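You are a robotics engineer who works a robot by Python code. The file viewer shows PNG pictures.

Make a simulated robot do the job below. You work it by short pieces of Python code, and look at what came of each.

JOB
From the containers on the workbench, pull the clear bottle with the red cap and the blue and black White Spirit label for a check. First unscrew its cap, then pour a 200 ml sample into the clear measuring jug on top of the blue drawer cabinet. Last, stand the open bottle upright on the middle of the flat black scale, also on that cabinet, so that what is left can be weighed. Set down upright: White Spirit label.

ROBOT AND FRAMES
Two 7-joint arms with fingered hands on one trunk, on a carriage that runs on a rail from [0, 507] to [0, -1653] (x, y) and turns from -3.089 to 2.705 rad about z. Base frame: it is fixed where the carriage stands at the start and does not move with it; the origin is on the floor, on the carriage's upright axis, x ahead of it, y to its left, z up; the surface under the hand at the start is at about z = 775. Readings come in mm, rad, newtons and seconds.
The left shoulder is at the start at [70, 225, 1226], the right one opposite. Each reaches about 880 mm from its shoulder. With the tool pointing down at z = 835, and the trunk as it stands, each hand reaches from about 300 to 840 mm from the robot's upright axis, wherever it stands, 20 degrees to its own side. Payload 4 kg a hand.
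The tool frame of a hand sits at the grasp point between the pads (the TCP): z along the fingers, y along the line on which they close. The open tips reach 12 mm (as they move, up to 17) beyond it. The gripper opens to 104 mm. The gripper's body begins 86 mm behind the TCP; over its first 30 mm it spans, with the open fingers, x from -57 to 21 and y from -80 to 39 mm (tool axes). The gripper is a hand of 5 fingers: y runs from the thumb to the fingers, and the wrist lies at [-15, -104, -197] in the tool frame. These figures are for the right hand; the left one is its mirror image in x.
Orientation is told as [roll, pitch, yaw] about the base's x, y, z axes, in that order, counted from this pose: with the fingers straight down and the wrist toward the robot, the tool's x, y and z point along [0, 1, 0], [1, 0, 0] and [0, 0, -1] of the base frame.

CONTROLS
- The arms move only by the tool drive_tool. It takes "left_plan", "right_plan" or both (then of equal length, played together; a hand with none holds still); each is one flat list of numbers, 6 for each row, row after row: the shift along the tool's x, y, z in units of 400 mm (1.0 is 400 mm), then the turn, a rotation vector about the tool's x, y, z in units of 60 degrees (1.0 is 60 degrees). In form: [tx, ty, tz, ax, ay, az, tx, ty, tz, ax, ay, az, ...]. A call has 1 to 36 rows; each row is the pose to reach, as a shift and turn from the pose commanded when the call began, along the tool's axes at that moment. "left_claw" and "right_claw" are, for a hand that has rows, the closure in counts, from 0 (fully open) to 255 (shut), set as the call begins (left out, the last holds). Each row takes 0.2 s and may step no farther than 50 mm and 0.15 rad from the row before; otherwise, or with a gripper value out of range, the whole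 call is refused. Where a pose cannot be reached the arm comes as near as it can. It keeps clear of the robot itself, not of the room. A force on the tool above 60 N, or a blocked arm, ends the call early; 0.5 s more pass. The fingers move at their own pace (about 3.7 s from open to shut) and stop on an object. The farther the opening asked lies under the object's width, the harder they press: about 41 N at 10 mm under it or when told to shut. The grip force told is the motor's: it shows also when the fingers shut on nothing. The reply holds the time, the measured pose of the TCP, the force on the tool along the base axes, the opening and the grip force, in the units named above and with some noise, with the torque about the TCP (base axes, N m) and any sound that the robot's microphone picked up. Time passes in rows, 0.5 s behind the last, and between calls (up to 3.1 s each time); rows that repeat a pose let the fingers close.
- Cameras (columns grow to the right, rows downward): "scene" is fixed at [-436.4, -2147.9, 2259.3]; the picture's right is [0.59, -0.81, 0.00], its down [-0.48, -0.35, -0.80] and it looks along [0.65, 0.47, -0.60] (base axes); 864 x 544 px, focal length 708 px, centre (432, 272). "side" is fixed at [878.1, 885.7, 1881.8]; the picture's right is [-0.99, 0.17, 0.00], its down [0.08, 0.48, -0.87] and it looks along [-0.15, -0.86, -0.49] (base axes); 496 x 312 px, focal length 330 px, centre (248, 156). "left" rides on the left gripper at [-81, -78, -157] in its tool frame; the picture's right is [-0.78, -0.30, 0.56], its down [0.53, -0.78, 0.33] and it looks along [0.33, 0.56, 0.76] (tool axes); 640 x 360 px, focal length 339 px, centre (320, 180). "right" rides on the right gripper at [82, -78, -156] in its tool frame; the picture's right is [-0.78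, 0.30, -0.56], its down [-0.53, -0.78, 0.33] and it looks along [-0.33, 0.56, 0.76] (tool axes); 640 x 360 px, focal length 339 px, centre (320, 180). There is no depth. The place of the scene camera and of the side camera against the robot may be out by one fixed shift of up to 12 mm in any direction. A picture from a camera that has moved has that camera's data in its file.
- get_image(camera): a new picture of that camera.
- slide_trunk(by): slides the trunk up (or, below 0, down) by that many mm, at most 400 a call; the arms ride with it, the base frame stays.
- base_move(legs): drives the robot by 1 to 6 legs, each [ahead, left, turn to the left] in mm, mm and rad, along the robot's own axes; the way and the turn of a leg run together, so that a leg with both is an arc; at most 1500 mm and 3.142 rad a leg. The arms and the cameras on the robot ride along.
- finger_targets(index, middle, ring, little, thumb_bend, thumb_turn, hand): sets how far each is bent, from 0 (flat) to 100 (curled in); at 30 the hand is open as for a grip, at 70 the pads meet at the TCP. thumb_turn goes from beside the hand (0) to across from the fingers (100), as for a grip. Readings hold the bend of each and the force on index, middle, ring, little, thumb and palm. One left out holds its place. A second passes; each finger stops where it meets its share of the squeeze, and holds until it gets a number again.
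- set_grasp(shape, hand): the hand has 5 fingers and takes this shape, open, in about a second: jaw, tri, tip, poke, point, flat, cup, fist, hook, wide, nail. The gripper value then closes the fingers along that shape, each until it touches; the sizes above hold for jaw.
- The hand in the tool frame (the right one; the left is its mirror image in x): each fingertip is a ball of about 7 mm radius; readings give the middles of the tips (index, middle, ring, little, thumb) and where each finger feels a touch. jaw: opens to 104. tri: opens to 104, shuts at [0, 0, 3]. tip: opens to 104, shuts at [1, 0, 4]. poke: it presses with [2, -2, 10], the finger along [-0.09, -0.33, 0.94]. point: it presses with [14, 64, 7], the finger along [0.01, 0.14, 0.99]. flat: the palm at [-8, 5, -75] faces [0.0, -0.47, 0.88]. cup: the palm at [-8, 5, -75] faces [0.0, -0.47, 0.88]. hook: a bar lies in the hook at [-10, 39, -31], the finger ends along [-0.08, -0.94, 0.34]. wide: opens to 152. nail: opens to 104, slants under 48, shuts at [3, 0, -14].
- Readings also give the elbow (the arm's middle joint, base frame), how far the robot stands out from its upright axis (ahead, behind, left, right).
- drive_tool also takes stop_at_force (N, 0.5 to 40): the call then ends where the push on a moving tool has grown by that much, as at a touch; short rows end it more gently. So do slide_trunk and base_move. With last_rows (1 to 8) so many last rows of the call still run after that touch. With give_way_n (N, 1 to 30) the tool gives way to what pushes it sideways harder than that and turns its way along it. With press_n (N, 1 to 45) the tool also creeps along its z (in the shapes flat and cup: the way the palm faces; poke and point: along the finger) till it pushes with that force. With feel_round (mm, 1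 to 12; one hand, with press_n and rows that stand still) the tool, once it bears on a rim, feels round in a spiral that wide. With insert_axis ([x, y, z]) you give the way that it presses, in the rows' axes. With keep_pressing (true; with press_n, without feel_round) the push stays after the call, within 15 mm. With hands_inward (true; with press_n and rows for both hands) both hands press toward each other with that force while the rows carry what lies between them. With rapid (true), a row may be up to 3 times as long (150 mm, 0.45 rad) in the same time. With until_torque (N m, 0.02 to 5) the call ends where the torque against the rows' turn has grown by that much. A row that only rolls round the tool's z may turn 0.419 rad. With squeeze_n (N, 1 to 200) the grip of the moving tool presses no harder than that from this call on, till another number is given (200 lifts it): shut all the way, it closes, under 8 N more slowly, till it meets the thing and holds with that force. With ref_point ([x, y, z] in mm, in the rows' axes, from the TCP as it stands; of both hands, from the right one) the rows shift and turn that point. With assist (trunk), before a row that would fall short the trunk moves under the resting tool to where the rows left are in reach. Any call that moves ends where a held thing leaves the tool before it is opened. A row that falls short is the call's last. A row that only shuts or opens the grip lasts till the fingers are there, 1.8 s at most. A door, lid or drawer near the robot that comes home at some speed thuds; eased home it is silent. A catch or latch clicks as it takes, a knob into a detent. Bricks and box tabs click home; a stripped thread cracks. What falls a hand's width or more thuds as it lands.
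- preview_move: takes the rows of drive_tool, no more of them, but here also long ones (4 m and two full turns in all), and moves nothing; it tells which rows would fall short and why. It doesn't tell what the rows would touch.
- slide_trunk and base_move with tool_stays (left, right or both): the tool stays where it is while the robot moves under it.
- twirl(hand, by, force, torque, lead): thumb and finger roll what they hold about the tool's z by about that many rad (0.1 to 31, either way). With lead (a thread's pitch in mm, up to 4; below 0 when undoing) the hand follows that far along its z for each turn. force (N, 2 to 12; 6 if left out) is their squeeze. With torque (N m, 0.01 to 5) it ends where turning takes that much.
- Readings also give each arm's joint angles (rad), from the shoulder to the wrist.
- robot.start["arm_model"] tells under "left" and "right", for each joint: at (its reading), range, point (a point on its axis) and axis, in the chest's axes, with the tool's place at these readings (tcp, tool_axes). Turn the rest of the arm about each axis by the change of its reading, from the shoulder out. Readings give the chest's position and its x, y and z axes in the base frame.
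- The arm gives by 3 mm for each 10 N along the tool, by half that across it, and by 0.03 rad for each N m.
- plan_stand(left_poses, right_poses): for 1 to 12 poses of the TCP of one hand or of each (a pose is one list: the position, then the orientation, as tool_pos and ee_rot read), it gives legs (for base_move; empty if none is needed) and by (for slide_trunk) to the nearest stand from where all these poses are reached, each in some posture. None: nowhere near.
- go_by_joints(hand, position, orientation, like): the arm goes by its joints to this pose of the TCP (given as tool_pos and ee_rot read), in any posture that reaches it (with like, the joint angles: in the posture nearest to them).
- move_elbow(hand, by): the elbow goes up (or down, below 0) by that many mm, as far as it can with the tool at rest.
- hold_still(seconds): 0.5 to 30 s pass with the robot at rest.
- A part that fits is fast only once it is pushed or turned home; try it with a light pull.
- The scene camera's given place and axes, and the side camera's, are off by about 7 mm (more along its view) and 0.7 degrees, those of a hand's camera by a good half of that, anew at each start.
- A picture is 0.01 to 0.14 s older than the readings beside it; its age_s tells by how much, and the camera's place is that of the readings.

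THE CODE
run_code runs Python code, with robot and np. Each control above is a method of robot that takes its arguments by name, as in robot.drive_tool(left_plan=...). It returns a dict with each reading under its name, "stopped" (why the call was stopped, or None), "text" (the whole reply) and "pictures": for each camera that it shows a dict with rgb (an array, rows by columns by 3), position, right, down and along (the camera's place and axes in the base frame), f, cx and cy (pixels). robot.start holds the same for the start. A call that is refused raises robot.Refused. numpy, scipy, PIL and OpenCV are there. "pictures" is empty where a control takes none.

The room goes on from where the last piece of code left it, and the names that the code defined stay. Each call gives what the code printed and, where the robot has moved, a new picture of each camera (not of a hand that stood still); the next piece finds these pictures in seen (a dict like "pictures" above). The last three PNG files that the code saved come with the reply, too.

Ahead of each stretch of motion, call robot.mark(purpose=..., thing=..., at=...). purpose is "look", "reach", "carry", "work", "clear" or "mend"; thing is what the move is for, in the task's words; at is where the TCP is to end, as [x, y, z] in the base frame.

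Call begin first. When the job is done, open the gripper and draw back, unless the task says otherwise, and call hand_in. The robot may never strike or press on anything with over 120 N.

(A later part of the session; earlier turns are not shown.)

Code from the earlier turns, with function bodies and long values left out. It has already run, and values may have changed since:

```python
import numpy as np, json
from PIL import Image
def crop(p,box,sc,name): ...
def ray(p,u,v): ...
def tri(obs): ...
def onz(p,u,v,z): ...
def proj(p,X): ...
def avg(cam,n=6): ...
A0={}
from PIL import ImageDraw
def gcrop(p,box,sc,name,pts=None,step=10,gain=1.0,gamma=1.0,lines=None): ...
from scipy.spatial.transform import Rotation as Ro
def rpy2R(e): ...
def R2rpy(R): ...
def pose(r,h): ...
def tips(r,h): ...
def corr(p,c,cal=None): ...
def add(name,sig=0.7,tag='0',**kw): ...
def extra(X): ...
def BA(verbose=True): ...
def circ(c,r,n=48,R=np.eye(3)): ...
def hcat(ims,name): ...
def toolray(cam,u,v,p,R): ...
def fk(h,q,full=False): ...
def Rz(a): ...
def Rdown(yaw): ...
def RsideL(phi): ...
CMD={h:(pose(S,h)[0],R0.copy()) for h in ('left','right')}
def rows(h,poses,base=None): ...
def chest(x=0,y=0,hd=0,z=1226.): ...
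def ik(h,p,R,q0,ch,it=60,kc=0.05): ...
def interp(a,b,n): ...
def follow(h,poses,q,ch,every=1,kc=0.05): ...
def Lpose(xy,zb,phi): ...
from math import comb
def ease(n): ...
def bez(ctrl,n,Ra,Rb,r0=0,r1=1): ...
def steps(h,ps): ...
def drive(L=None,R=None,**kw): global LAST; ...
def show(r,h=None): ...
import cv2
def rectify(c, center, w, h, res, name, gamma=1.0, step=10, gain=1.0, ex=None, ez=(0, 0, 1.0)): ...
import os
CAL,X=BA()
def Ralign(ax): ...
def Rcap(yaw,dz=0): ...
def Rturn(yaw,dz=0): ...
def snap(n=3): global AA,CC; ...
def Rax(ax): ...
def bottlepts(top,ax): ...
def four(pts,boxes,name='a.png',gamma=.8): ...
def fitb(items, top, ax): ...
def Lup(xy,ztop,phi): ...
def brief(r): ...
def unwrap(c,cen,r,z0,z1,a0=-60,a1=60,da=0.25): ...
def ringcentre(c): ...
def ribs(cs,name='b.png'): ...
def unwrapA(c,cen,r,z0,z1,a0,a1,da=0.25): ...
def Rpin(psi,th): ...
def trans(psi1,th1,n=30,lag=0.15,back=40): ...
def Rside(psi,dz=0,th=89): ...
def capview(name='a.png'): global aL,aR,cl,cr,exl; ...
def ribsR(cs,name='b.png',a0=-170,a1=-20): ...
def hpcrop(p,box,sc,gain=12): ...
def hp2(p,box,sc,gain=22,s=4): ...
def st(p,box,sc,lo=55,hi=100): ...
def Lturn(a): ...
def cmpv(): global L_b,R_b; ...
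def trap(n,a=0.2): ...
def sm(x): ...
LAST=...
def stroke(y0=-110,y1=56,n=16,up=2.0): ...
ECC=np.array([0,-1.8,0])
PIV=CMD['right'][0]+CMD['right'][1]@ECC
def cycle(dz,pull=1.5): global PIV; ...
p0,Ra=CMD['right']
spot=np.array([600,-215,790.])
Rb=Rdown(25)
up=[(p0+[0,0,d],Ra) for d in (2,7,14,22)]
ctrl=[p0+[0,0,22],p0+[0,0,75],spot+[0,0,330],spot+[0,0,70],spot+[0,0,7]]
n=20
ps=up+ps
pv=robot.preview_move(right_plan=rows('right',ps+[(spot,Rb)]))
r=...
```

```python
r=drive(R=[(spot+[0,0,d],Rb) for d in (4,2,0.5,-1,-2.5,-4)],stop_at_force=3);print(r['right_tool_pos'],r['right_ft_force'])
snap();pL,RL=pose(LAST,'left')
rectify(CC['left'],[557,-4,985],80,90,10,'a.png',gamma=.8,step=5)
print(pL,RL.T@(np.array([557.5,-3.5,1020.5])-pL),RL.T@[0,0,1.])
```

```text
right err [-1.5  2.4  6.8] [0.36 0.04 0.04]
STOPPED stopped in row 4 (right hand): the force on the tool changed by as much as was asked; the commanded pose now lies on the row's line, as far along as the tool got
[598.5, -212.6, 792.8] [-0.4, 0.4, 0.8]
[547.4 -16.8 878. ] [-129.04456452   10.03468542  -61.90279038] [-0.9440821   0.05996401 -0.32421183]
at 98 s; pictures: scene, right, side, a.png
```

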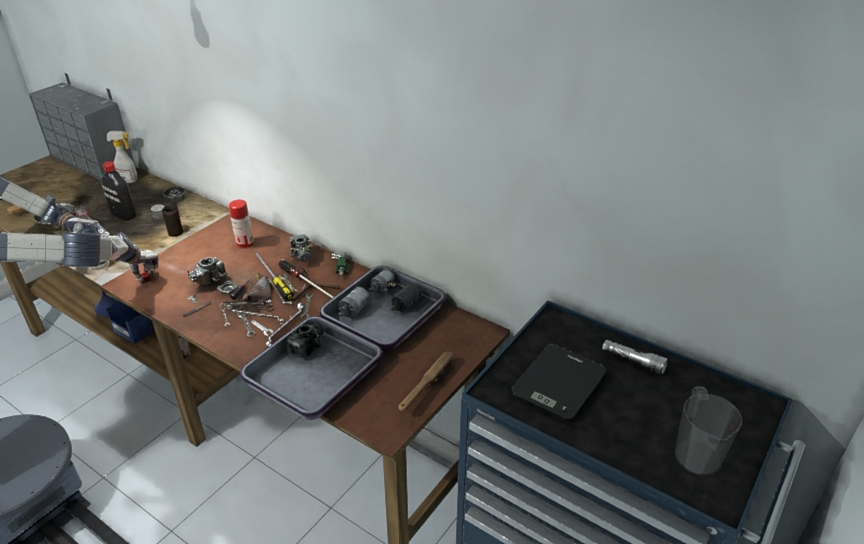

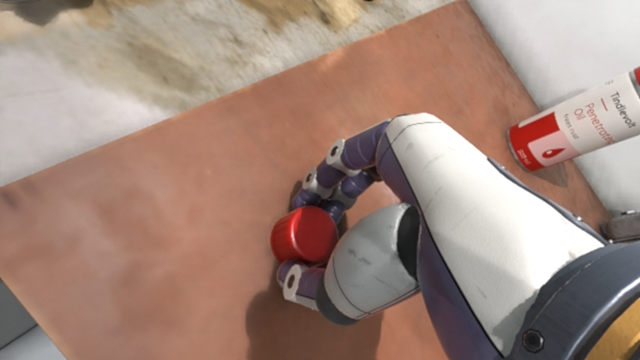

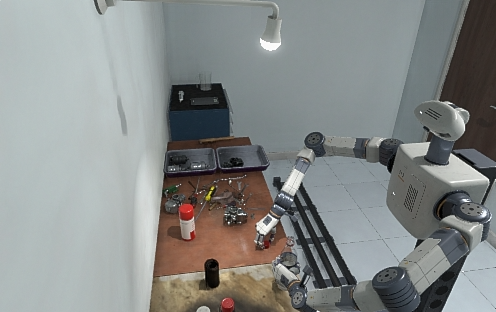

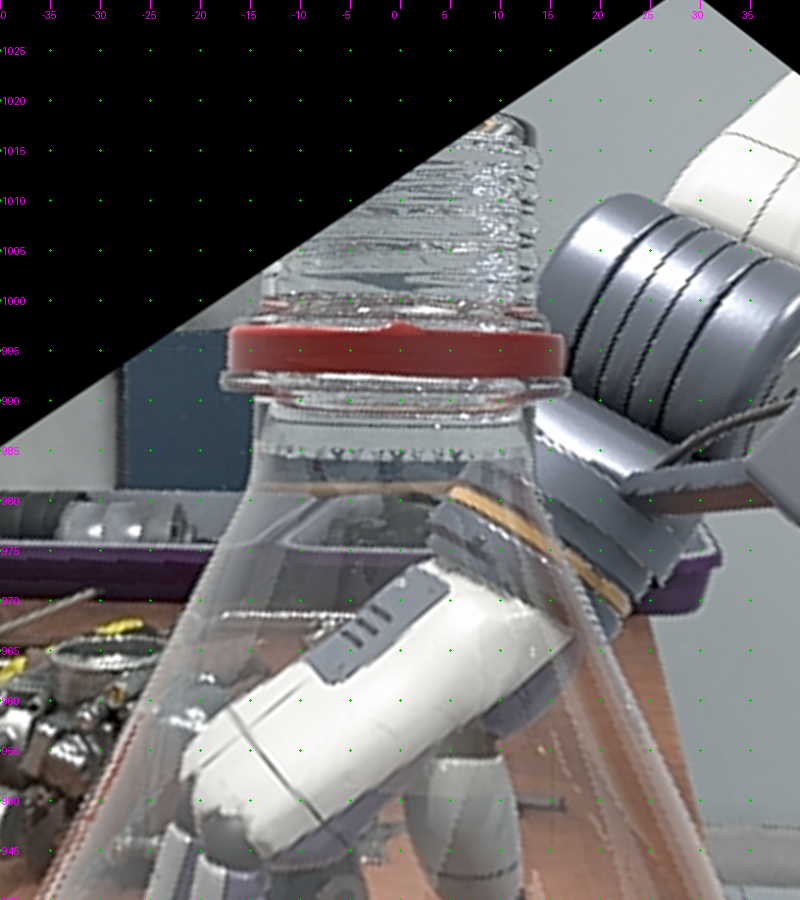

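```python
AXt=RL.T@np.array([0,-0.008,1.]);AXt/=np.linalg.norm(AXt)
MOt=RL.T@(np.array([557.5,-3.5,1018.])-(pL+np.array([546.8,-17.3,878.4]))/2)
sc=CC['scene']
J=onz(sc,697.6,457.3,961.5)[:2];SCALE=np.mean([onz(sc,u,v,977.5) for u,v in [(549,342),(609,367.5),(569.5,421.5),(509,392.5)]],0);print(J,SCALE)
RIM=1106.
PROF=np.array([(0,13.7),(20,13.7),(21,17),(27,17.5),(29,13.7),(34,14),(38,15),(48,19.5),(58,25),(68,30.5),(78,35),(88,37.8),(98,38.4),(232,38.4),(243,34)])
def Rup(phi):
    R=RsideL(phi);return Rax(R@AXt).T@R
def dirv(a): return np.array([np.cos(np.radians(a)),np.sin(np.radians(a)),0])
def Lpour(mouth,tilt,al,phi):
    R=Ro.from_rotvec(np.cross([0,0,1.],dirv(al))*np.radians(tilt)).as_matrix()@Rup(phi)
    return np.array(mouth)-R@MOt,R
def mouthpath(tilt,al):
    back=np.interp(tilt,[0,20,40,60,72,80,90,100],[190,135,85,42,25,19,17,15])
    z=np.interp(tilt,[0,20,40,60,72,80,90,100],[165,150,125,90,68,56,46,42])
    return np.array([*J,RIM+z])-dirv(al)*back
def clearance(ps,al):
    out=[]
    for p,R in ps:
        m=p+R@MOt;a=R@AXt;rim=circ([*J,RIM],60,72)
        d=(m-rim)@a;rad=np.linalg.norm(rim-(m-np.outer(d,a)),axis=1)
        dd=np.linspace(0,243,100);rr=np.interp(dd,*PROF.T)
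        cb=np.sqrt((d[:,None]-dd)**2+(rad[:,None]-rr)**2).min()
        def dj(x):
            r=max(0,np.linalg.norm(x[:2]-J)-72);return np.hypot(r,max(0,x[2]-RIM))
        cam=p+R@[-81,-78,-157];w=p+R@[15,-104,-197]
        out.append((round(cb),round(dj(cam)),round(dj(w)),round(w[2]),round((m-243*a)[2]-36*np.sqrt(1-min(1,a[2]**2)))))
    return out
qL=np.array(LAST['left_joint angles'])
for hd,al,phi in [(-20,-100,-45),(-25,-105,-50),(-20,-90,-38),(-15,-90,-45)]:
    ch=chest(0,-1650,hd);T=[0,20,40,60,72,80,90,97]
    ps=[Lpour(mouthpath(t,al),t,al,phi) for t in T]
    print(hd,al,phi,clearance(ps,al))
    p0=(Rz(-hd)@(ps[0][0]-[0,-1650,0]),Rz(-hd)@ps[0][1])
    q=follow('left',interp(CMD['left'],p0,25),qL,chest(),25)
    q=follow('left',[Lpour(mouthpath(t,al),t,al,phi) for t in range(0,100,4)],q,ch,8)
```

```text
[  776.18115053 -2038.56816092] [  801.41882806 -1673.63449319   977.5       ]
-20 -100 -45 [(92, 213, 226, 1173, 1028), (83, 175, 210, 1168, 1015), (62, 139, 195, 1164, 1022), (38, 104, 180, 1159, 1043), (27, 88, 173, 1156, 1065), (24, 81, 172, 1158, 1084), (26, 78, 173, 1165, 1116), (30, 77, 174, 1174, 1143)]
24 [ 845.   79. 1131.] [ 0.97 -0.06 -0.45  1.12 -0.52 -0.97  2.12] e0.000 elb [ 360.  195. 1050.] wr [ 626.   65. 1173.]
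7 [  820. -1873.  1117.] [ 1.08 -0.   -0.73  1.02 -0.52 -1.08  1.93] e0.000 elb [  426. -1581.  1079.] wr [  605. -1833.  1166.]
15 [  817. -1886.  1116.] [ 1.22 -0.03 -1.01  0.87 -0.51 -1.15  1.64] e0.000 elb [  436. -1598.  1118.] wr [  598. -1872.  1158.]
23 [  817. -1887.  1145.] [ 1.33 -0.05 -1.21  0.78 -0.48 -1.16  1.24] e0.000 elb [  440. -1610.  1151.] wr [  595. -1891.  1168.]
24 [  817. -1887.  1153.] [ 1.34 -0.06 -1.23  0.78 -0.47 -1.16  1.18] e0.000 elb [  441. -1612.  1156.] wr [  594. -1893.  1173.]
-25 -105 -50 [(92, 213, 226, 1173, 1028), (83, 175, 210, 1168, 1015), (62, 139, 195, 1164, 1022), (38, 104, 180, 1159, 1043), (27, 88, 173, 1156, 1065), (24, 81, 172, 1158, 1084), (26, 78, 173, 1165, 1116), (30, 77, 174, 1174, 1143)]
24 [ 850.  154. 1131.] [ 0.94  0.05 -0.36  1.19 -0.4  -0.91  2.  ] e0.000 elb [ 355.  235. 1040.] wr [ 631.  140. 1173.]
7 [  834. -1877.  1117.] [ 1.01  0.09 -0.57  1.12 -0.5  -0.99  1.79] e0.000 elb [  436. -1582.  1059.] wr [  623. -1819.  1166.]
15 [  830. -1890.  1116.] [ 1.11  0.09 -0.81  1.01 -0.57 -1.05  1.5 ] e0.000 elb [  447. -1592.  1088.] wr [  613. -1857.  1158.]
23 [  830. -1891.  1145.] [ 1.21  0.1  -1.    0.96 -0.58 -1.08  1.12] e0.000 elb [  458. -1597.  1117.] wr [  608. -1876.  1168.]
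24 [  830. -1892.  1153.] [ 1.23  0.1  -1.01  0.95 -0.58 -1.08  1.06] e0.000 elb [  459. -1598.  1123.] wr [  608. -1878.  1173.]
-20 -90 -38 [(92, 217, 233, 1173, 1028), (83, 180, 217, 1172, 1015), (62, 144, 201, 1171, 1022), (38, 109, 185, 1168, 1043), (27, 93, 177, 1167, 1065), (24, 86, 175, 1169, 1084), (26, 82, 176, 1176, 1116), (30, 81, 177, 1185, 1143)]
24 [ 814.   72. 1131.] [ 0.92 -0.1  -0.49  1.22 -0.65 -1.15  2.2 ] e0.000 elb [ 350.  182. 1037.] wr [ 598.   32. 1173.]
7 [  790. -1869.  1117.] [ 1.07 -0.04 -0.77  1.09 -0.57 -1.3   1.96] e0.000 elb [  420. -1591.  1075.] wr [  573. -1857.  1171.]
15 [  790. -1882.  1116.] [ 1.24 -0.09 -1.04  0.86 -0.48 -1.37  1.64] e0.000 elb [  429. -1616.  1125.] wr [  573. -1900.  1168.]
23 [  790. -1882.  1144.] [ 1.37 -0.15 -1.27  0.71 -0.38 -1.38  1.23] e0.000 elb [  428. -1639.  1167.] wr [  573. -1925.  1178.]
24 [  790. -1883.  1152.] [ 1.39 -0.16 -1.29  0.69 -0.37 -1.37  1.17] e0.000 elb [  427. -1642.  1173.] wr [  573. -1928.  1183.]
-15 -90 -45 [(92, 227, 248, 1173, 1028), (83, 192, 232, 1181, 1015), (62, 157, 215, 1187, 1022), (38, 122, 196, 1189, 1043), (27, 104, 187, 1190, 1065), (24, 96, 184, 1193, 1084), (26, 91, 184, 1201, 1116), (30, 90, 185, 1209, 1143)]
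24 [ 8.160e+02 -1.000e+00  1.131e+03] [ 0.97 -0.11 -0.58  1.17 -0.5  -1.03  2.17] e0.000 elb [ 357.  177. 1048.] wr [ 596.    4. 1173.]
7 [  788. -1870.  1116.] [ 1.15 -0.06 -0.9   1.03 -0.35 -1.21  1.95] e0.000 elb [  420. -1568.  1100.] wr [  577. -1835.  1182.]
15 [  788. -1882.  1114.] [ 1.37 -0.17 -1.23  0.75 -0.17 -1.28  1.65] e0.000 elb [  422. -1608.  1165.] wr [  577. -1888.  1189.]
23 [  788. -1882.  1143.] [ 1.51 -0.36 -1.48  0.38 -0.02 -1.23  1.24] e0.000 elb [  389. -1666.  1209.] wr [  577. -1926.  1203.]
24 [  788. -1882.  1151.] [ 1.54 -0.38 -1.56  0.3   0.05 -1.2   1.18] e0.070 elb [  386. -1671.  1216.] wr [  589. -1919.  1208.]
at 98 s; pictures: none, as the robot has not moved
```

```python
gcrop(AA['scene'],(700,330,864,544),4,'t1.png',gamma=.7);gcrop(A0['side'],(255,120,400,200),6,'t2.png',gamma=.8)
hcat([Image.open('t1.png').copy(),Image.open('t2.png').copy()],'a.png');os.remove('t1.png');os.remove('t2.png')
for uv in [(862,425),(812,530)]:
    o,d=ray(sc,*uv);print(o+d*(1100-o[0])/d[0])
print(onz(CC['side'],275,160.5,0),onz(CC['side'],330,156.5,0))
HD=-25;ch=chest(0,-1650,HD);qR=np.array(LAST['right_joint angles'])
def camat(p,R):
    M=np.array([[-0.776,0.298,-0.556],[-0.535,-0.777,0.332],[-0.334,0.555,0.762]])
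    return dict(position=p+R@[82,-78,-156],right=R@M[0],down=R@M[1],along=R@M[2],f=339.2,cx=320,cy=180)
JP=np.vstack([circ([*J,962],50,12),circ([*J,1106],60,12),[[*J,1160]]])
cands=[]
im=Image.fromarray(A0['right']['rgb'].astype(np.uint8)).resize((1280,720));dr=ImageDraw.Draw(im)
for k,(psi,th,cp) in enumerate([(-35,45,(430,-2060,1090)),(-45,55,(430,-2060,1090)),(-50,45,(430,-2060,1090)),(-30,60,(450,-2100,1080)),(-45,75,(430,-2080,1060))]):
    R=Rpin(psi,th);p=np.array(cp)-R@[82,-78,-156]
    uv=proj(camat(p,R),JP)
    for u_,v_ in uv: dr.text((2*u_,2*v_),str(k),fill=[(255,0,0),(0,255,0),(0,0,255),(255,255,0),(255,0,255)][k])
    p0=(Rz(-HD)@(p-[0,-1650,0]),Rz(-HD)@R)
    pv=robot.preview_move(right_plan=rows('right',interp(CMD['right'],p0,12)));print(k,p.round(),pv['text'].split('\n')[0][:120])
    q=follow('right',interp(CMD['right'],p0,20),qR,chest(),0);follow('right',[(p,R)],q,ch)
im.save('b.png')
```

```text
[ 1100.         -2327.53940076   960.46419533]
[ 1100.         -2340.06814248   545.27503173]
[   20.46591769 -2307.77507884     0.        ] [ -646.77264846 -2312.17367956     0.        ]
0 [  524. -2062.   922.] every row is in reach
0 [  524. -2062.   922.] [ 1.04  0.88 -1.34  1.61 -2.19  0.45 -1.78] e0.000 elb [   46. -2195.  1113.] wr [  352. -2125.  1051.]
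1 [  542. -2058.   933.] every row is in reach
0 [  542. -2058.   933.] [ 0.6   0.7  -0.74  1.64 -2.45  0.6  -1.75] e0.000 elb [   30. -2141.  1012.] wr [  348. -2105.  1034.]
2 [  520. -2086.   922.] every row is in reach
0 [  520. -2086.   922.] [ 0.66  0.77 -0.83  1.71 -2.59  0.76 -1.6 ] e0.000 elb [   23. -2159.  1034.] wr [  338. -2103.  1051.]
3 [  565. -2058.   931.] every row is in reach
0 [  565. -2058.   931.] [ 0.79  0.69 -0.92  1.34 -1.5   0.46 -2.62] e0.000 elb [   66. -2154.  1043.] wr [  385. -2160.  1017.]
4 [  577. -2044.   940.] every row is in reach
0 [  577. -2044.   940.] [ 0.57  0.6  -0.75  1.46 -2.14  0.21 -1.94] e0.000 elb [   45. -2118.   992.] wr [  365. -2107.   977.]
at 98 s; pictures: scene, side, a.png, b.png
```

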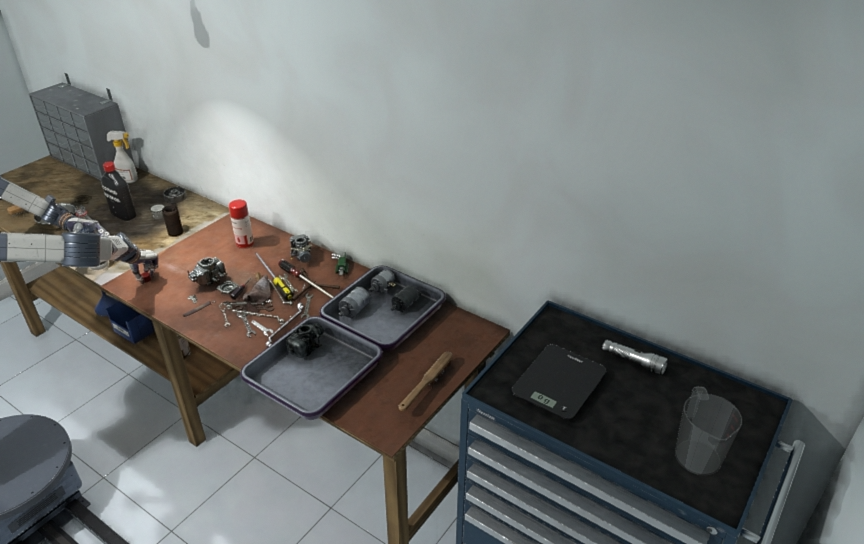

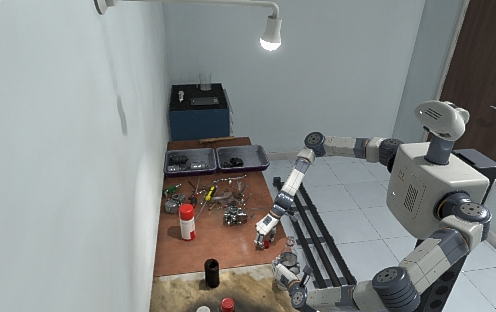

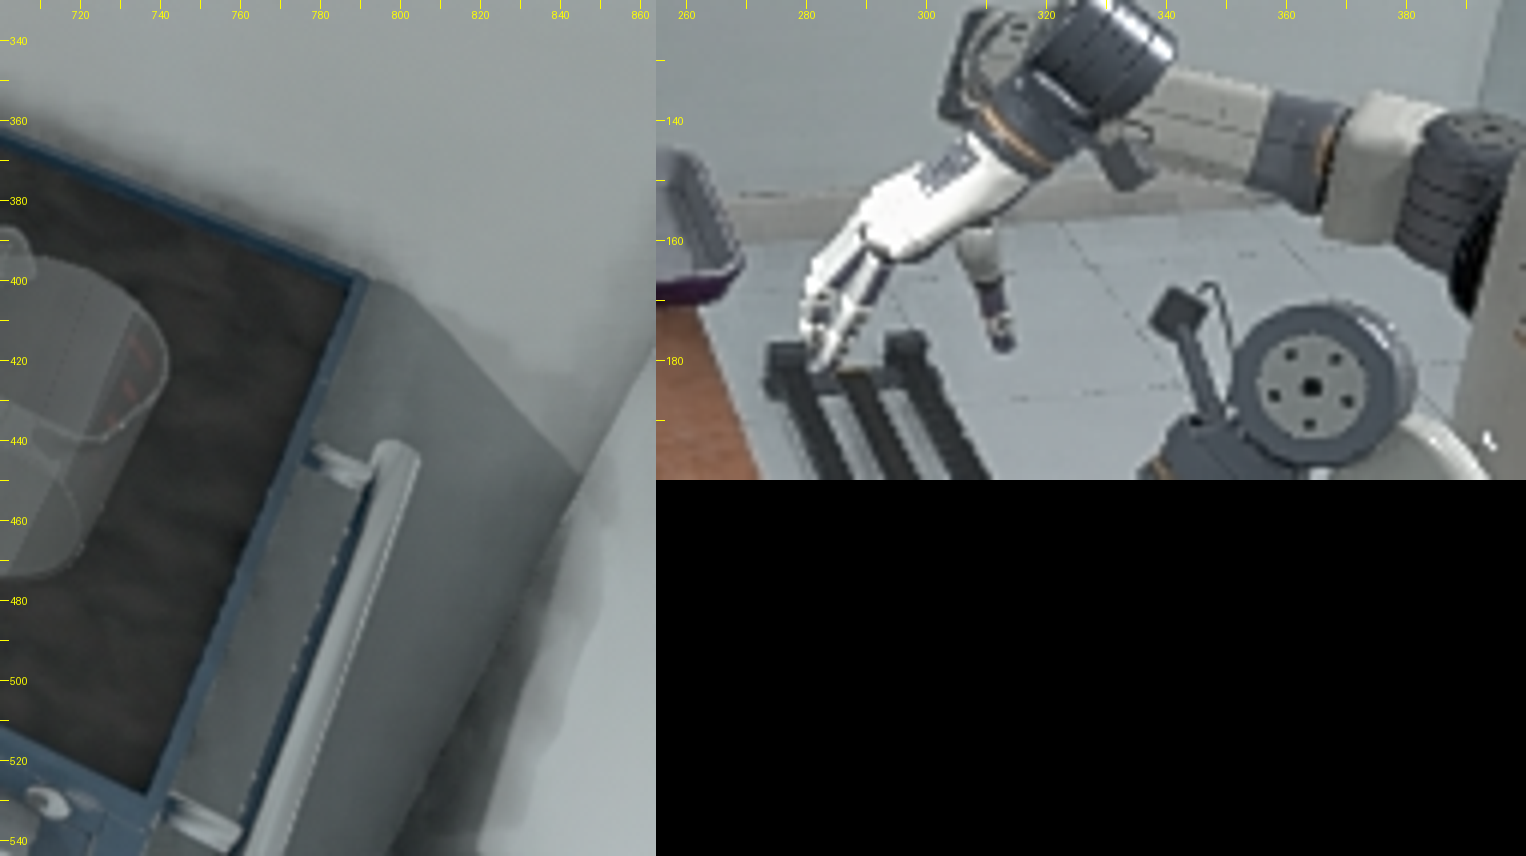

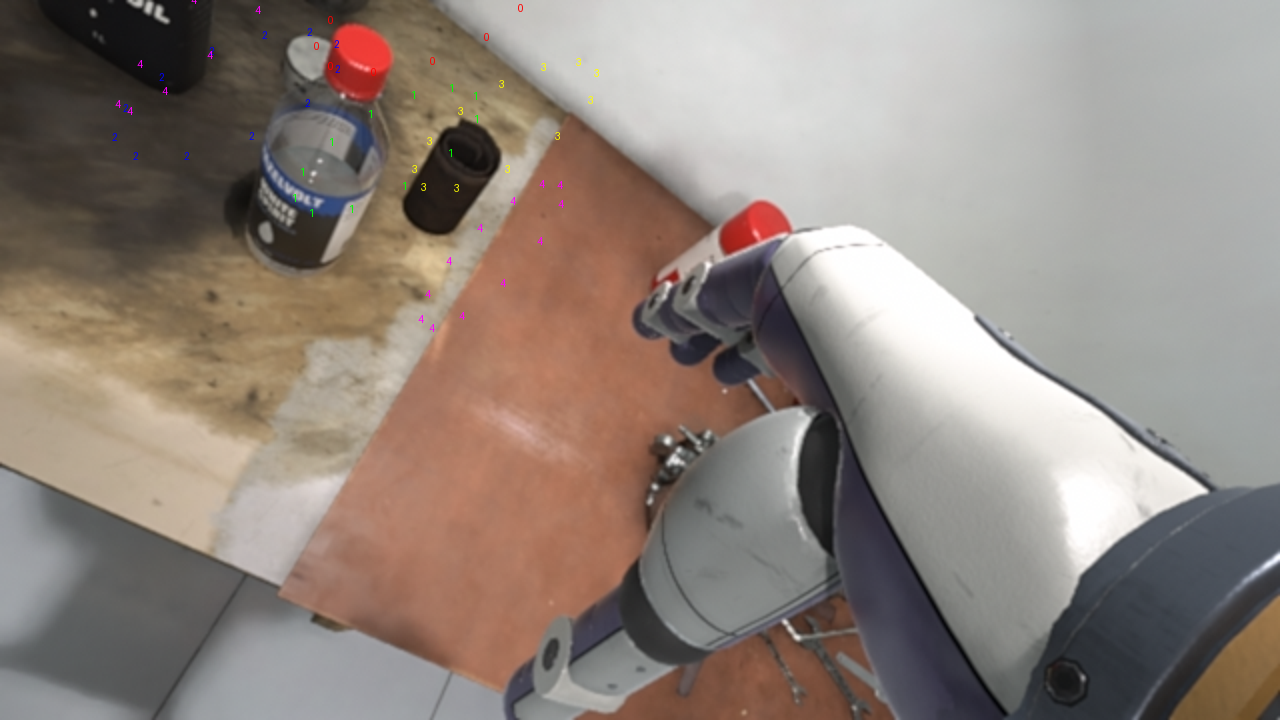

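```python
R=Rpin(-42,68);p=np.array([410,-2085,1190.])-R@[82,-78,-156]
uv=proj(camat(p,R),JP);print(p,uv.min(0),uv.max(0),uv[:12].mean(0),uv[-1])
Rpark=(Rz(-HD)@(p-[0,-1650,0]),Rz(-HD)@R);print(Rpark[0])
n=20
p0,Ra=CMD['right']
Rr=[(p0,Ra)]*2+bez([p0,p0+[0,0,130],Rpark[0]-[10,0,30],Rpark[0]],n-2,Ra,Rpark[1],0.2,1)
Lcar=Lpour([590,60,1255],0,0,-50-HD)
l0=CMD['left']
L=bez([l0[0],l0[0]+[0,0,120],Lcar[0]],n,l0[1],Lcar[1],0.05,1)
print(steps('left',L),steps('right',Rr))
pv=robot.preview_move(left_plan=rows('left',L),right_plan=rows('right',Rr));print(pv['text'].split('\n')[0])
q=follow('right',Rr,qR,chest(),5);follow('right',[(p,R)],q,ch)
q=follow('left',L,qL,chest(),5)
```

```text
[  544.19462274 -2052.53094345  1055.53229535] [166.36889895  30.2820507 ] [324.60788548 198.64242219] [291.5409019  168.36536813] [170.79725717  30.2820507 ]
[ 663.32475187 -134.83034306 1055.53229535]
(np.float64(20.2), 0.139) (np.float64(28.5), 0.148)
every row is in reach
4 [ 599. -212.  819.] [ 1.38  0.83 -1.95  1.59 -2.21  0.5  -2.38] e0.000 elb [ 309. -462. 1174.] wr [ 511. -271. 1015.]
9 [ 620. -184.  937.] [ 1.54  0.9  -1.86  1.68 -1.9   0.53 -2.38] e0.000 elb [ 295. -480. 1214.] wr [ 524. -279. 1116.]
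14 [ 654. -141. 1033.] [ 1.37  0.95 -1.56  1.7  -1.97  0.35 -1.82] e0.000 elb [ 279. -491. 1185.] wr [ 523. -289. 1138.]
19 [ 663. -135. 1056.] [ 0.93  0.9  -1.03  1.74 -2.27  0.4  -1.47] e0.000 elb [ 256. -481. 1100.] wr [ 508. -285. 1116.]
0 [  544. -2053.  1056.] [ 0.91  0.89 -1.    1.74 -2.25  0.41 -1.5 ] e0.000 elb [   28. -2192.  1095.] wr [  341. -2123.  1116.]
4 [547. -16. 911.] [ 1.24  0.62 -1.91  1.43  0.48  0.46  2.05] e0.000 elb [ 341.  406. 1126.] wr [520. 202. 955.]
9 [560.   0. 996.] [ 0.46  0.59 -0.79  1.97  0.31 -0.53  1.76] e0.000 elb [211. 403. 972.] wr [ 416.  165. 1039.]
14 [ 589.   33. 1080.] [ 0.34  0.09 -0.58  2.14 -0.43 -1.21  1.87] e0.000 elb [200. 245. 912.] wr [ 374.   78. 1122.]
19 [ 606.   51. 1115.] [ 0.45 -0.04 -0.62  2.06 -0.71 -1.43  1.95] e0.000 elb [233. 201. 928.] wr [ 386.   37. 1157.]
at 98 s; pictures: scene, side
```

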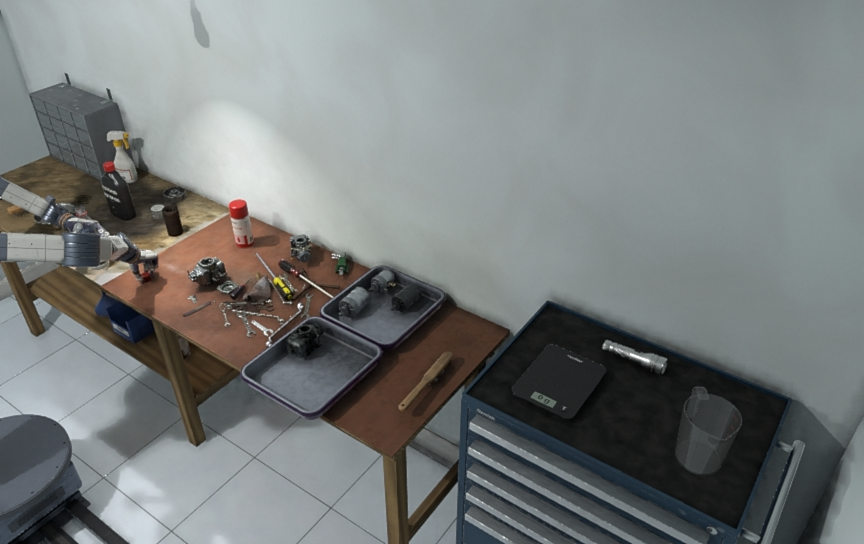

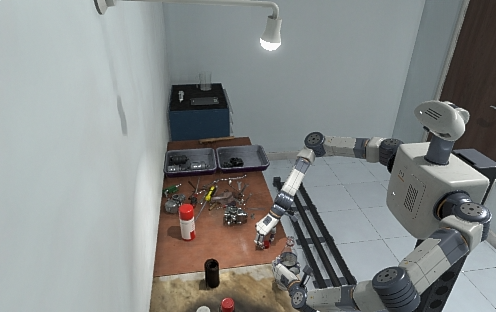

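```python
R=Rpin(-46,65);p=np.array([410,-2080,1195.])-R@[82,-78,-156]
uv=proj(camat(p,R),JP);print(p,uv.min(0),uv.max(0),uv[:12].mean(0),uv[-1])
Rpark=(Rz(-HD)@(p-[0,-1650,0]),Rz(-HD)@R)
n=23
Rr=[(p0,Ra)]*3+bez([p0,p0+[0,0,130],Rpark[0]-[10,0,30],Rpark[0]],n-3,Ra,Rpark[1],0.2,1)
L=bez([l0[0],l0[0]+[0,0,120],Lcar[0]],n,l0[1],Lcar[1],0.08,1)
pv=robot.preview_move(left_plan=rows('left',L),right_plan=rows('right',Rr));print(pv['text'].split('\n')[0],steps('left',L),steps('right',Rr))
if pv['text'].startswith('every'):
    robot.mark(purpose='carry',thing='open White Spirit bottle (to the measuring jug)',at=[float(v) for v in Lcar[0]])
    r=drive(L=L,R=Rr,right_claw=50);show(r)
```

```text
[  540.9579987  -2061.96809078  1054.75431263] [138.2904155   35.55351917] [301.11895721 206.14147092] [267.67497045 175.38804912] [143.52213197  35.55351917]
every row is in reach (np.float64(17.6), 0.125) (np.float64(25.3), 0.133)
left err [ 1.4 -1.   2.6] [ 0.19 -0.23 -0.01]
right err [ 0.8 -0.7 -1.2] [-0.13  0.05  0.09]
time: 102.9
left_tool_pos: [607.1, 50.3, 1117.9]
left_ee_rot: [-1.249, -0.069, 1.124]
left_ft_force: [-0.2, 0.3, -4.3]
left_torque: [-0.05, -0.08, -0.01]
left_opening: 49.8
left_finger_force: 19.6
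left_shape: wide
left_bend: [51.0, 51.0, 50.0, 49.0, 51.0, 100.0]
left_finger forces: [11.6, 2.3, 4.3, 1.9, 19.5, 0.1]
left_fingertips: [[-6.4, 32.3, 3.4], [11.0, 31.7, 4.8], [26.4, 33.7, 0.0], [42.7, 35.6, -11.5], [-0.2, -31.6, 2.6]]
left_touch: [[-8.4, 34.2, -14.9], [11.8, 27.1, 0.1], [28.2, 30.7, -2.7], [43.9, 31.6, -15.8], [1.4, -30.1, -8.5]]
left_joint angles: [0.651, 0.183, -0.827, 2.058, -0.552, -1.616, 2.197]
left_elbow: [286.6, 277.3, 967.0]
right_tool_pos: [665.2, -145.5, 1053.6]
right_ee_rot: [1.132, 0.0, -0.365]
right_ft_force: [-1.2, -0.2, 0.8]
right_torque: [0.01, 0.02, -0.01]
right_opening: 83.3
right_finger_force: 0.1
right_shape: tri
right_bend: [38.0, 38.0, 95.0, 96.0, 38.0, 98.0]
right_finger forces: [0.0, 0.1, 0.1, 0.0, 0.0, 0.1]
right_fingertips: [[8.9, 47.4, 4.6], [-9.1, 49.1, 3.4], [-25.3, -7.1, -54.9], [-37.2, -8.4, -62.2], [0.4, -50.1, 3.3]]
right_joint angles: [1.127, 0.962, -1.293, 1.782, -2.539, 0.414, -1.084]
right_elbow: [259.6, -493.8, 1141.6]
left joints allow a turn about the tool's z of: [6.283, -0.873]
right joints allow a turn about the tool's z of: [6.283, -2.793]
trunk travel left (down, up): [-721.0, 219.0]
robot x, y, heading: [2.4, -0.8, 0.002]
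stands out: [726.0, 228.0, 727.0, 1873.0]
chest position: [0.6, 0.2, 1225.8]
chest axes: [[1.0, 0.0, -0.0004], [0.0, 1.0, 0.0], [0.0004, 0.0, 1.0]]
at 103 s; pictures: scene, right, left, side
```

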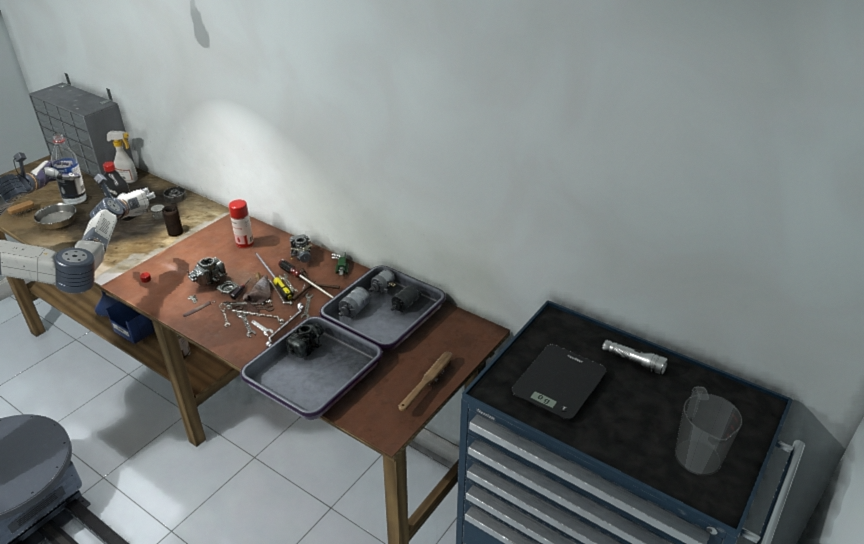

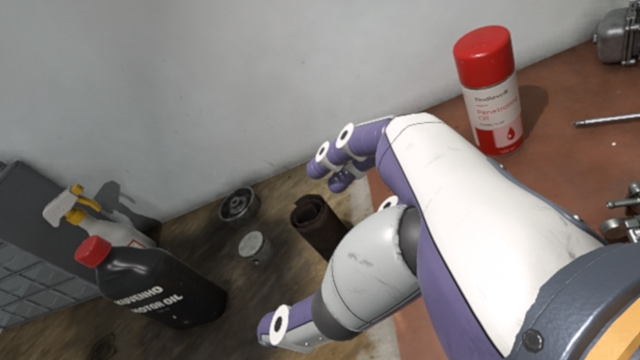

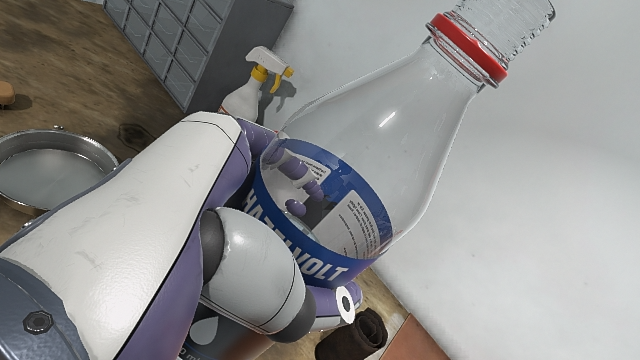

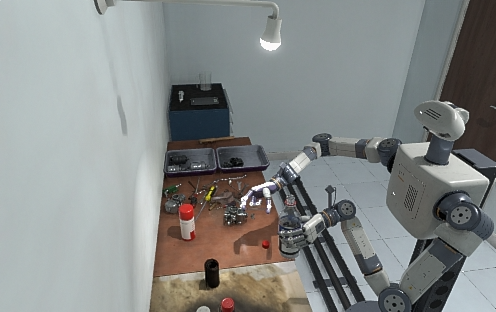

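```python
robot.mark(purpose='carry',thing='open White Spirit bottle (to the measuring jug on the cabinet)',at=[float(v) for v in np.array([0,-1630,0])+Rz(-24)@Lcar[0]])
before=LAST
r=robot.base_move(legs=[[0,-1630,0],[0,0,float(np.radians(-24))]]);LAST=r;show(r)
```

```text
Traceback (most recent call last):
  File "code68", line 4, in <module>
    r=robot.base_move(legs=[[0,-1630,0],[0,0,float(np.radians(-24))]]);LAST=r;show(r)
Refused: -1630 is not a number from -1500 to 1500
at 103 s; pictures: none, as the robot has not moved
```

```python
r=robot.base_move(legs=[[0,-1300,0],[68,-325,float(np.radians(-24))]]);LAST=r;show(r)
```

```text
time: 111.6
left_tool_pos: [574.4, -1829.4, 1116.0]
left_ee_rot: [-1.246, -0.069, 0.699]
left_ft_force: [-0.7, 0.1, -3.7]
left_torque: [-0.11, -0.01, 0.02]
left_opening: 50.4
left_finger_force: 20.1
left_shape: wide
left_bend: [51.0, 51.0, 49.0, 49.0, 51.0, 100.0]
left_finger forces: [11.7, 2.5, 3.4, 1.9, 19.6, 0.1]
left_fingertips: [[-6.4, 32.3, 3.4], [11.2, 31.5, 2.9], [26.8, 34.9, 0.7], [42.6, 37.4, -13.3], [-0.2, -30.9, 3.0]]
left_touch: [[-8.5, 34.0, -15.0], [10.7, 26.6, 1.0], [28.0, 31.0, -3.2], [44.2, 32.3, -16.0], [0.8, -29.8, -8.8]]
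left_joint angles: [0.651, 0.185, -0.826, 2.059, -0.548, -1.618, 2.194]
left_elbow: [372.0, -1495.3, 964.0]
right_tool_pos: [544.3, -2032.4, 1052.4]
right_ee_rot: [1.131, -0.001, -0.794]
right_ft_force: [0.0, -1.0, 0.2]
right_torque: [0.04, -0.01, 0.02]
right_opening: 83.3
right_finger_force: 0.1
right_shape: tri
right_bend: [38.0, 38.0, 95.0, 96.0, 38.0, 98.0]
right_finger forces: [0.0, 0.0, 0.0, 0.0, 0.1, 0.0]
right_fingertips: [[8.9, 47.4, 4.6], [-9.1, 49.1, 3.4], [-25.3, -7.1, -54.9], [-37.2, -8.4, -62.2], [0.4, -50.1, 3.3]]
right_joint angles: [1.127, 0.962, -1.293, 1.784, -2.541, 0.412, -1.084]
right_elbow: [32.9, -2182.1, 1139.8]
trunk travel left (down, up): [-721.0, 219.0]
robot x, y, heading: [-1.5, -1623.2, -0.421]
stands out: [726.0, 1089.0, 2193.0, 568.0]
chest position: [0.5, -1626.3, 1226.0]
chest axes: [[0.9102, -0.4142, -0.0009], [0.4142, 0.9102, 0.0008], [0.0005, -0.0011, 1.0]]
at 112 s; pictures: scene, right, left, side
```

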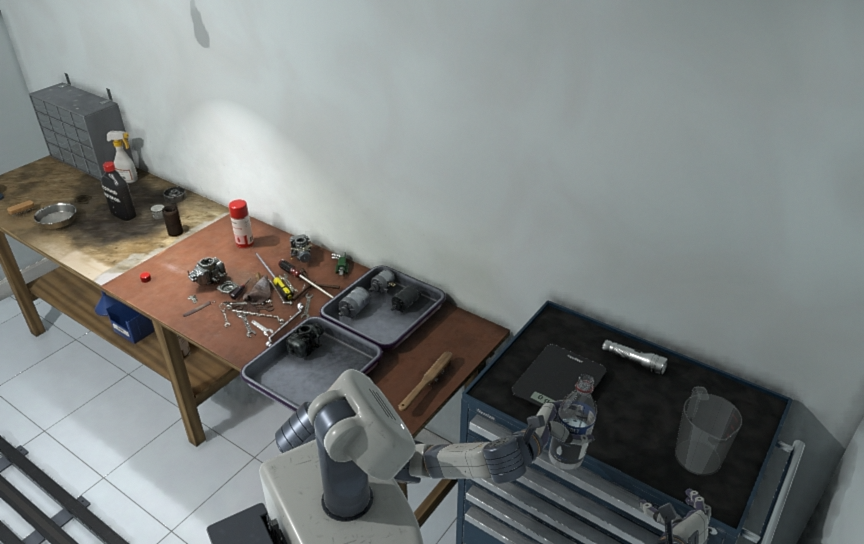

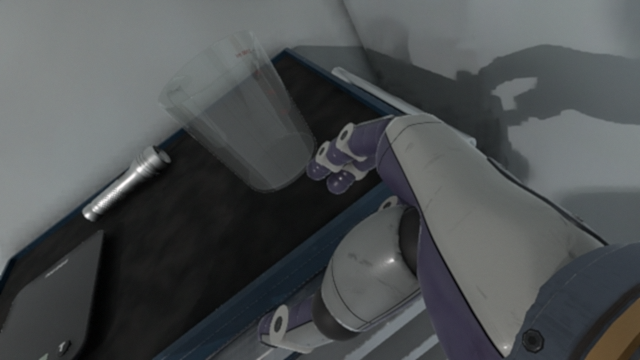

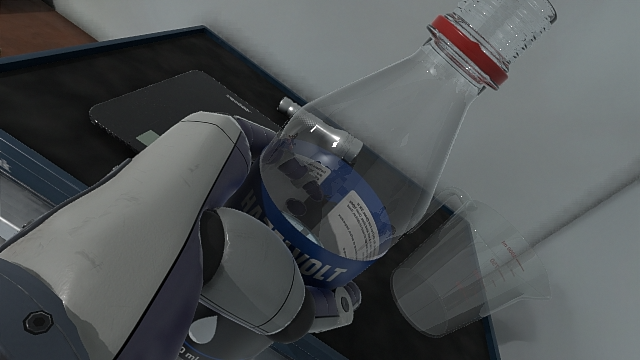

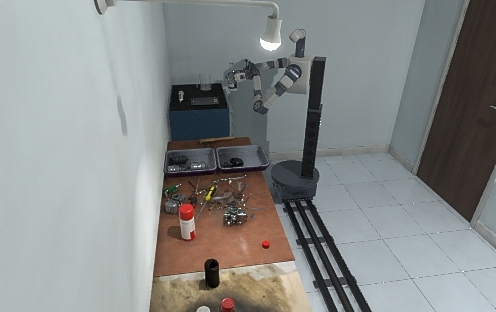

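```python
for h in ('left','right'): CMD[h]=pose(LAST,h)
CMD['left']=(CMD['left'][0]-[0.8,-1,1.5],CMD['left'][1])
snap(10);A5=dict(AA);C5=dict(CC);S5=LAST
pts=np.vstack([circ([*J,961.5],49.5,40),circ([*J,1106],59,40),[X[k] for k in ('cabBL','cabBR','cabFL','cabFR','logo','disp')]])
gcrop(AA['right'],(140,10,340,210),5.5,'a.png',pts=proj(CC['right'],pts),gamma=.7,gain=1.3)
gcrop(AA['left'],(370,170,570,360),5.5,'b.png',pts=proj(CC['left'],pts),gamma=.7,gain=1.3)
gcrop(AA['left'],(0,0,320,200),3,'t1.png',pts=proj(CC['left'],pts),gamma=.6,gain=1.2)
gcrop(AA['right'],(0,190,180,360),3.5,'t2.png',pts=proj(CC['right'],pts),gamma=.6,gain=1.2)
hcat([Image.open('t1.png').copy(),Image.open('t2.png').copy()],'c.png');os.remove('t1.png');os.remove('t2.png')
```

```text
at 112 s; pictures: a.png, b.png, c.png
```

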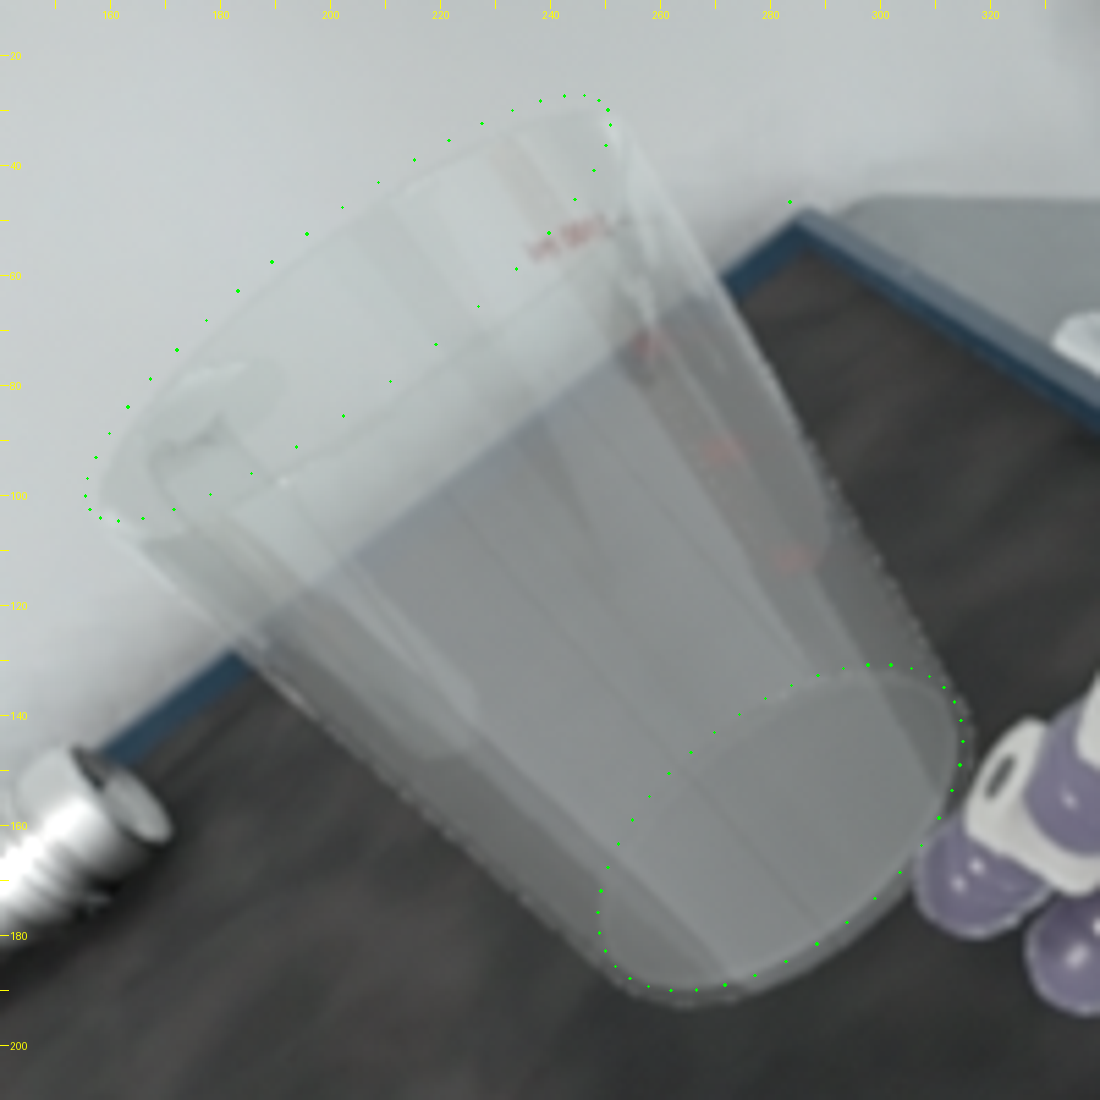

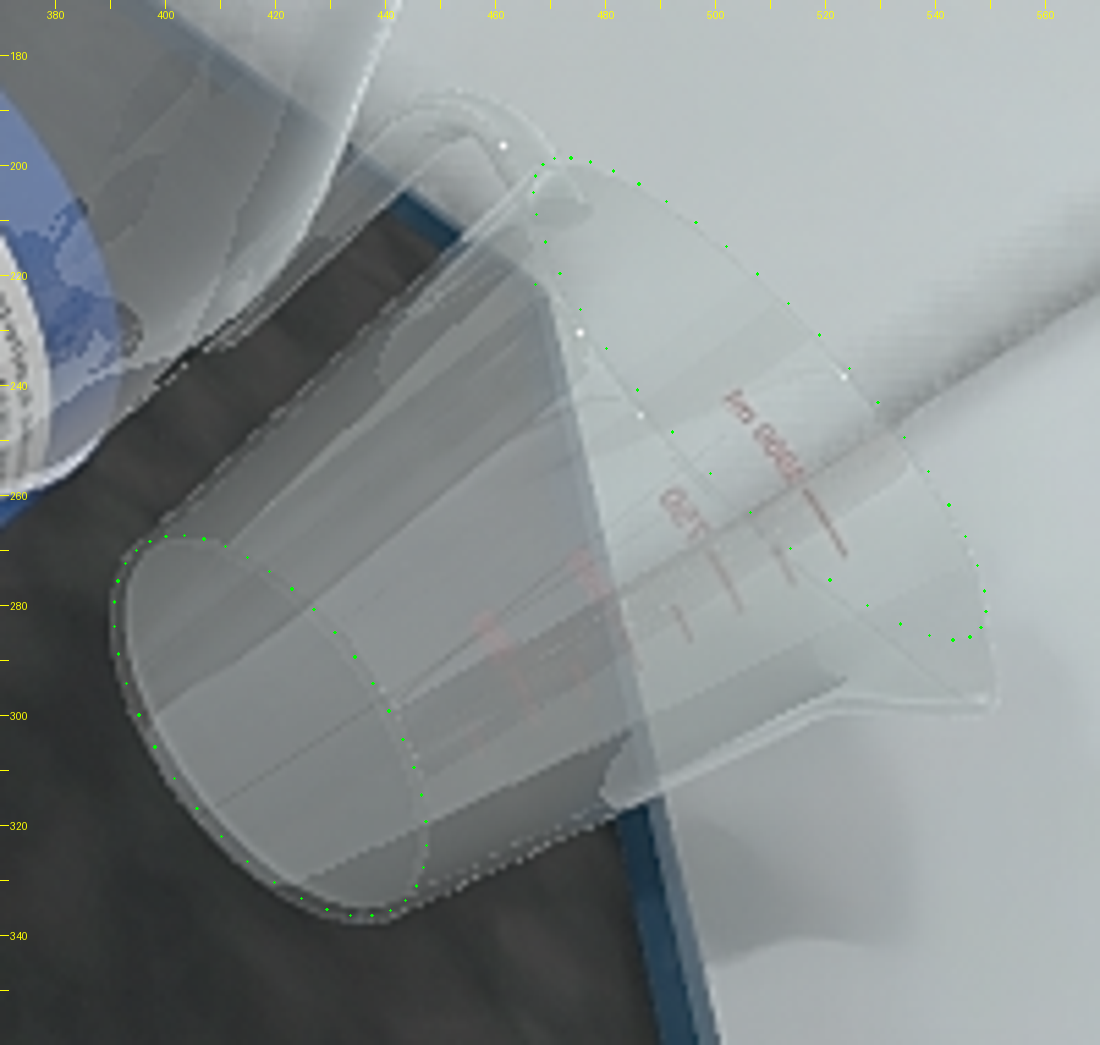

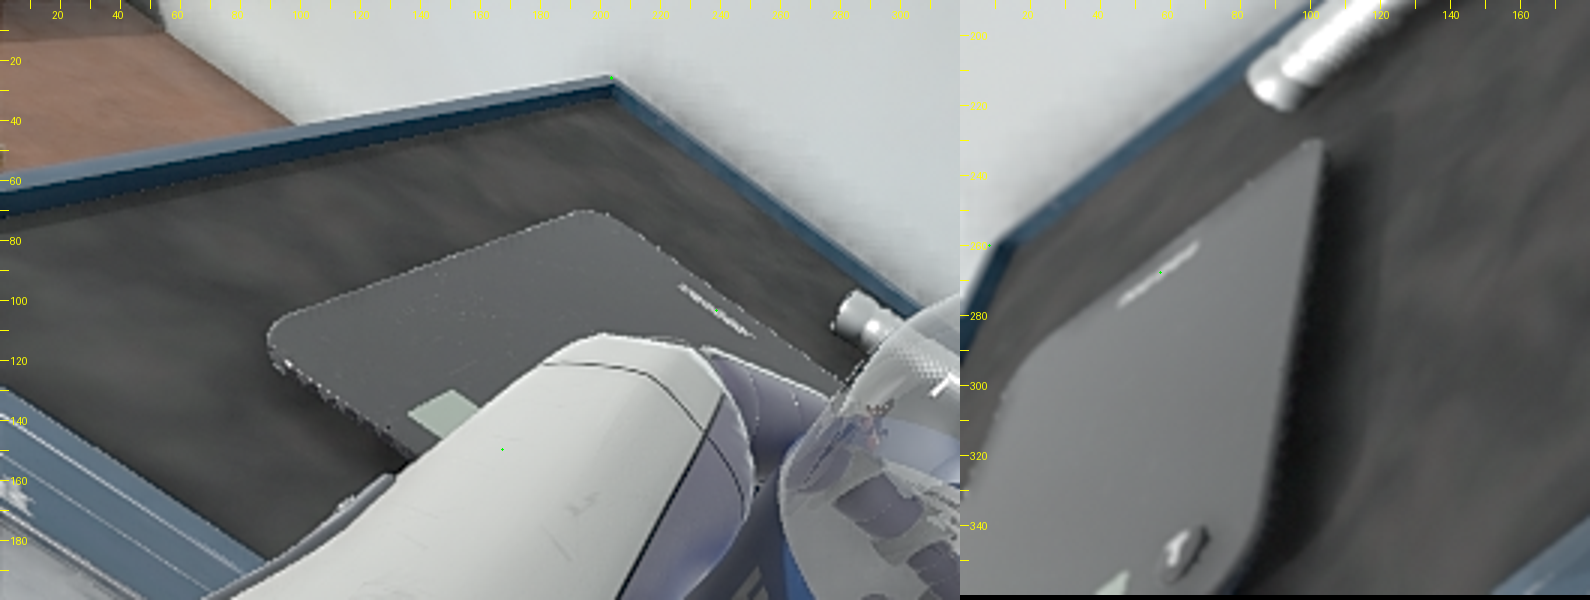

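```python
def jr(z): return 50.3+(z-961.5)*(59-50.3)/(1106-961.5)
def jugunwrap(c,a0,a1,name,cen=None,diff=None):
    cen=J if cen is None else cen
    A=np.radians(np.arange(a0,a1,0.15));Z=np.arange(1110,955,-1/6)
    G=np.stack([cen[0]+jr(Z)[:,None]*np.cos(A),cen[1]+jr(Z)[:,None]*np.sin(A),np.broadcast_to(Z[:,None],(len(Z),len(A)))],2)
    uv=proj(c,G.reshape(-1,3)).reshape(len(Z),len(A),2).astype(np.float32)-0.5
    w=cv2.remap(c['rgb'].astype(np.float32),uv[...,0],uv[...,1],cv2.INTER_CUBIC)
    red=w[...,0]-w[...,1];red-=np.median(red)
    im=Image.fromarray(np.hstack([np.clip(w*2.0,0,255),np.repeat(np.clip(60+red*22,0,255)[...,None],3,2)]).astype(np.uint8));d=ImageDraw.Draw(im)
    for z in range(960,1110,10):
        for x in (0,len(A)): d.line([x,(1110-z)*6,x+14,(1110-z)*6],fill=(255,255,0));d.text((x+16,(1110-z)*6-5),str(z),fill=(255,255,0))
    im.save(name);return Z,np.degrees(A),w
Z,A,w=jugunwrap(CC['left'],-110,-10,'a.png')
# bottle volume model
dd,yy,xx=np.meshgrid(np.arange(0.5,241,1.),np.arange(-38,38.1,1.),np.arange(-38,38.1,1.),indexing='ij')
rin=np.interp(dd,[0,34,38,48,58,68,78,88,98,230,241],[12,12.5,14,18.7,24.2,29.7,34.2,37,37.6,37.6,33])
m=xx**2+yy**2<rin**2;D_,X_=dd[m],xx[m];print('capacity',m.sum()/1000,'content',(D_>160).sum()/1000)
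for t in range(80,101,2):
    h=-D_*np.cos(np.radians(t))-X_*np.sin(np.radians(t));print(t,(h<-12*np.sin(np.radians(t))).sum()/1000,end=' | ')
```

```text
capacity 809.693 content 354.249
80 579.372 | 82 513.353 | 84 443.186 | 86 371.303 | 88 299.82 | 90 237.028 | 92 164.817 | 94 106.122 | 96 58.429 | 98 29.136 | 100 13.665 |
at 112 s; pictures: a.png
```

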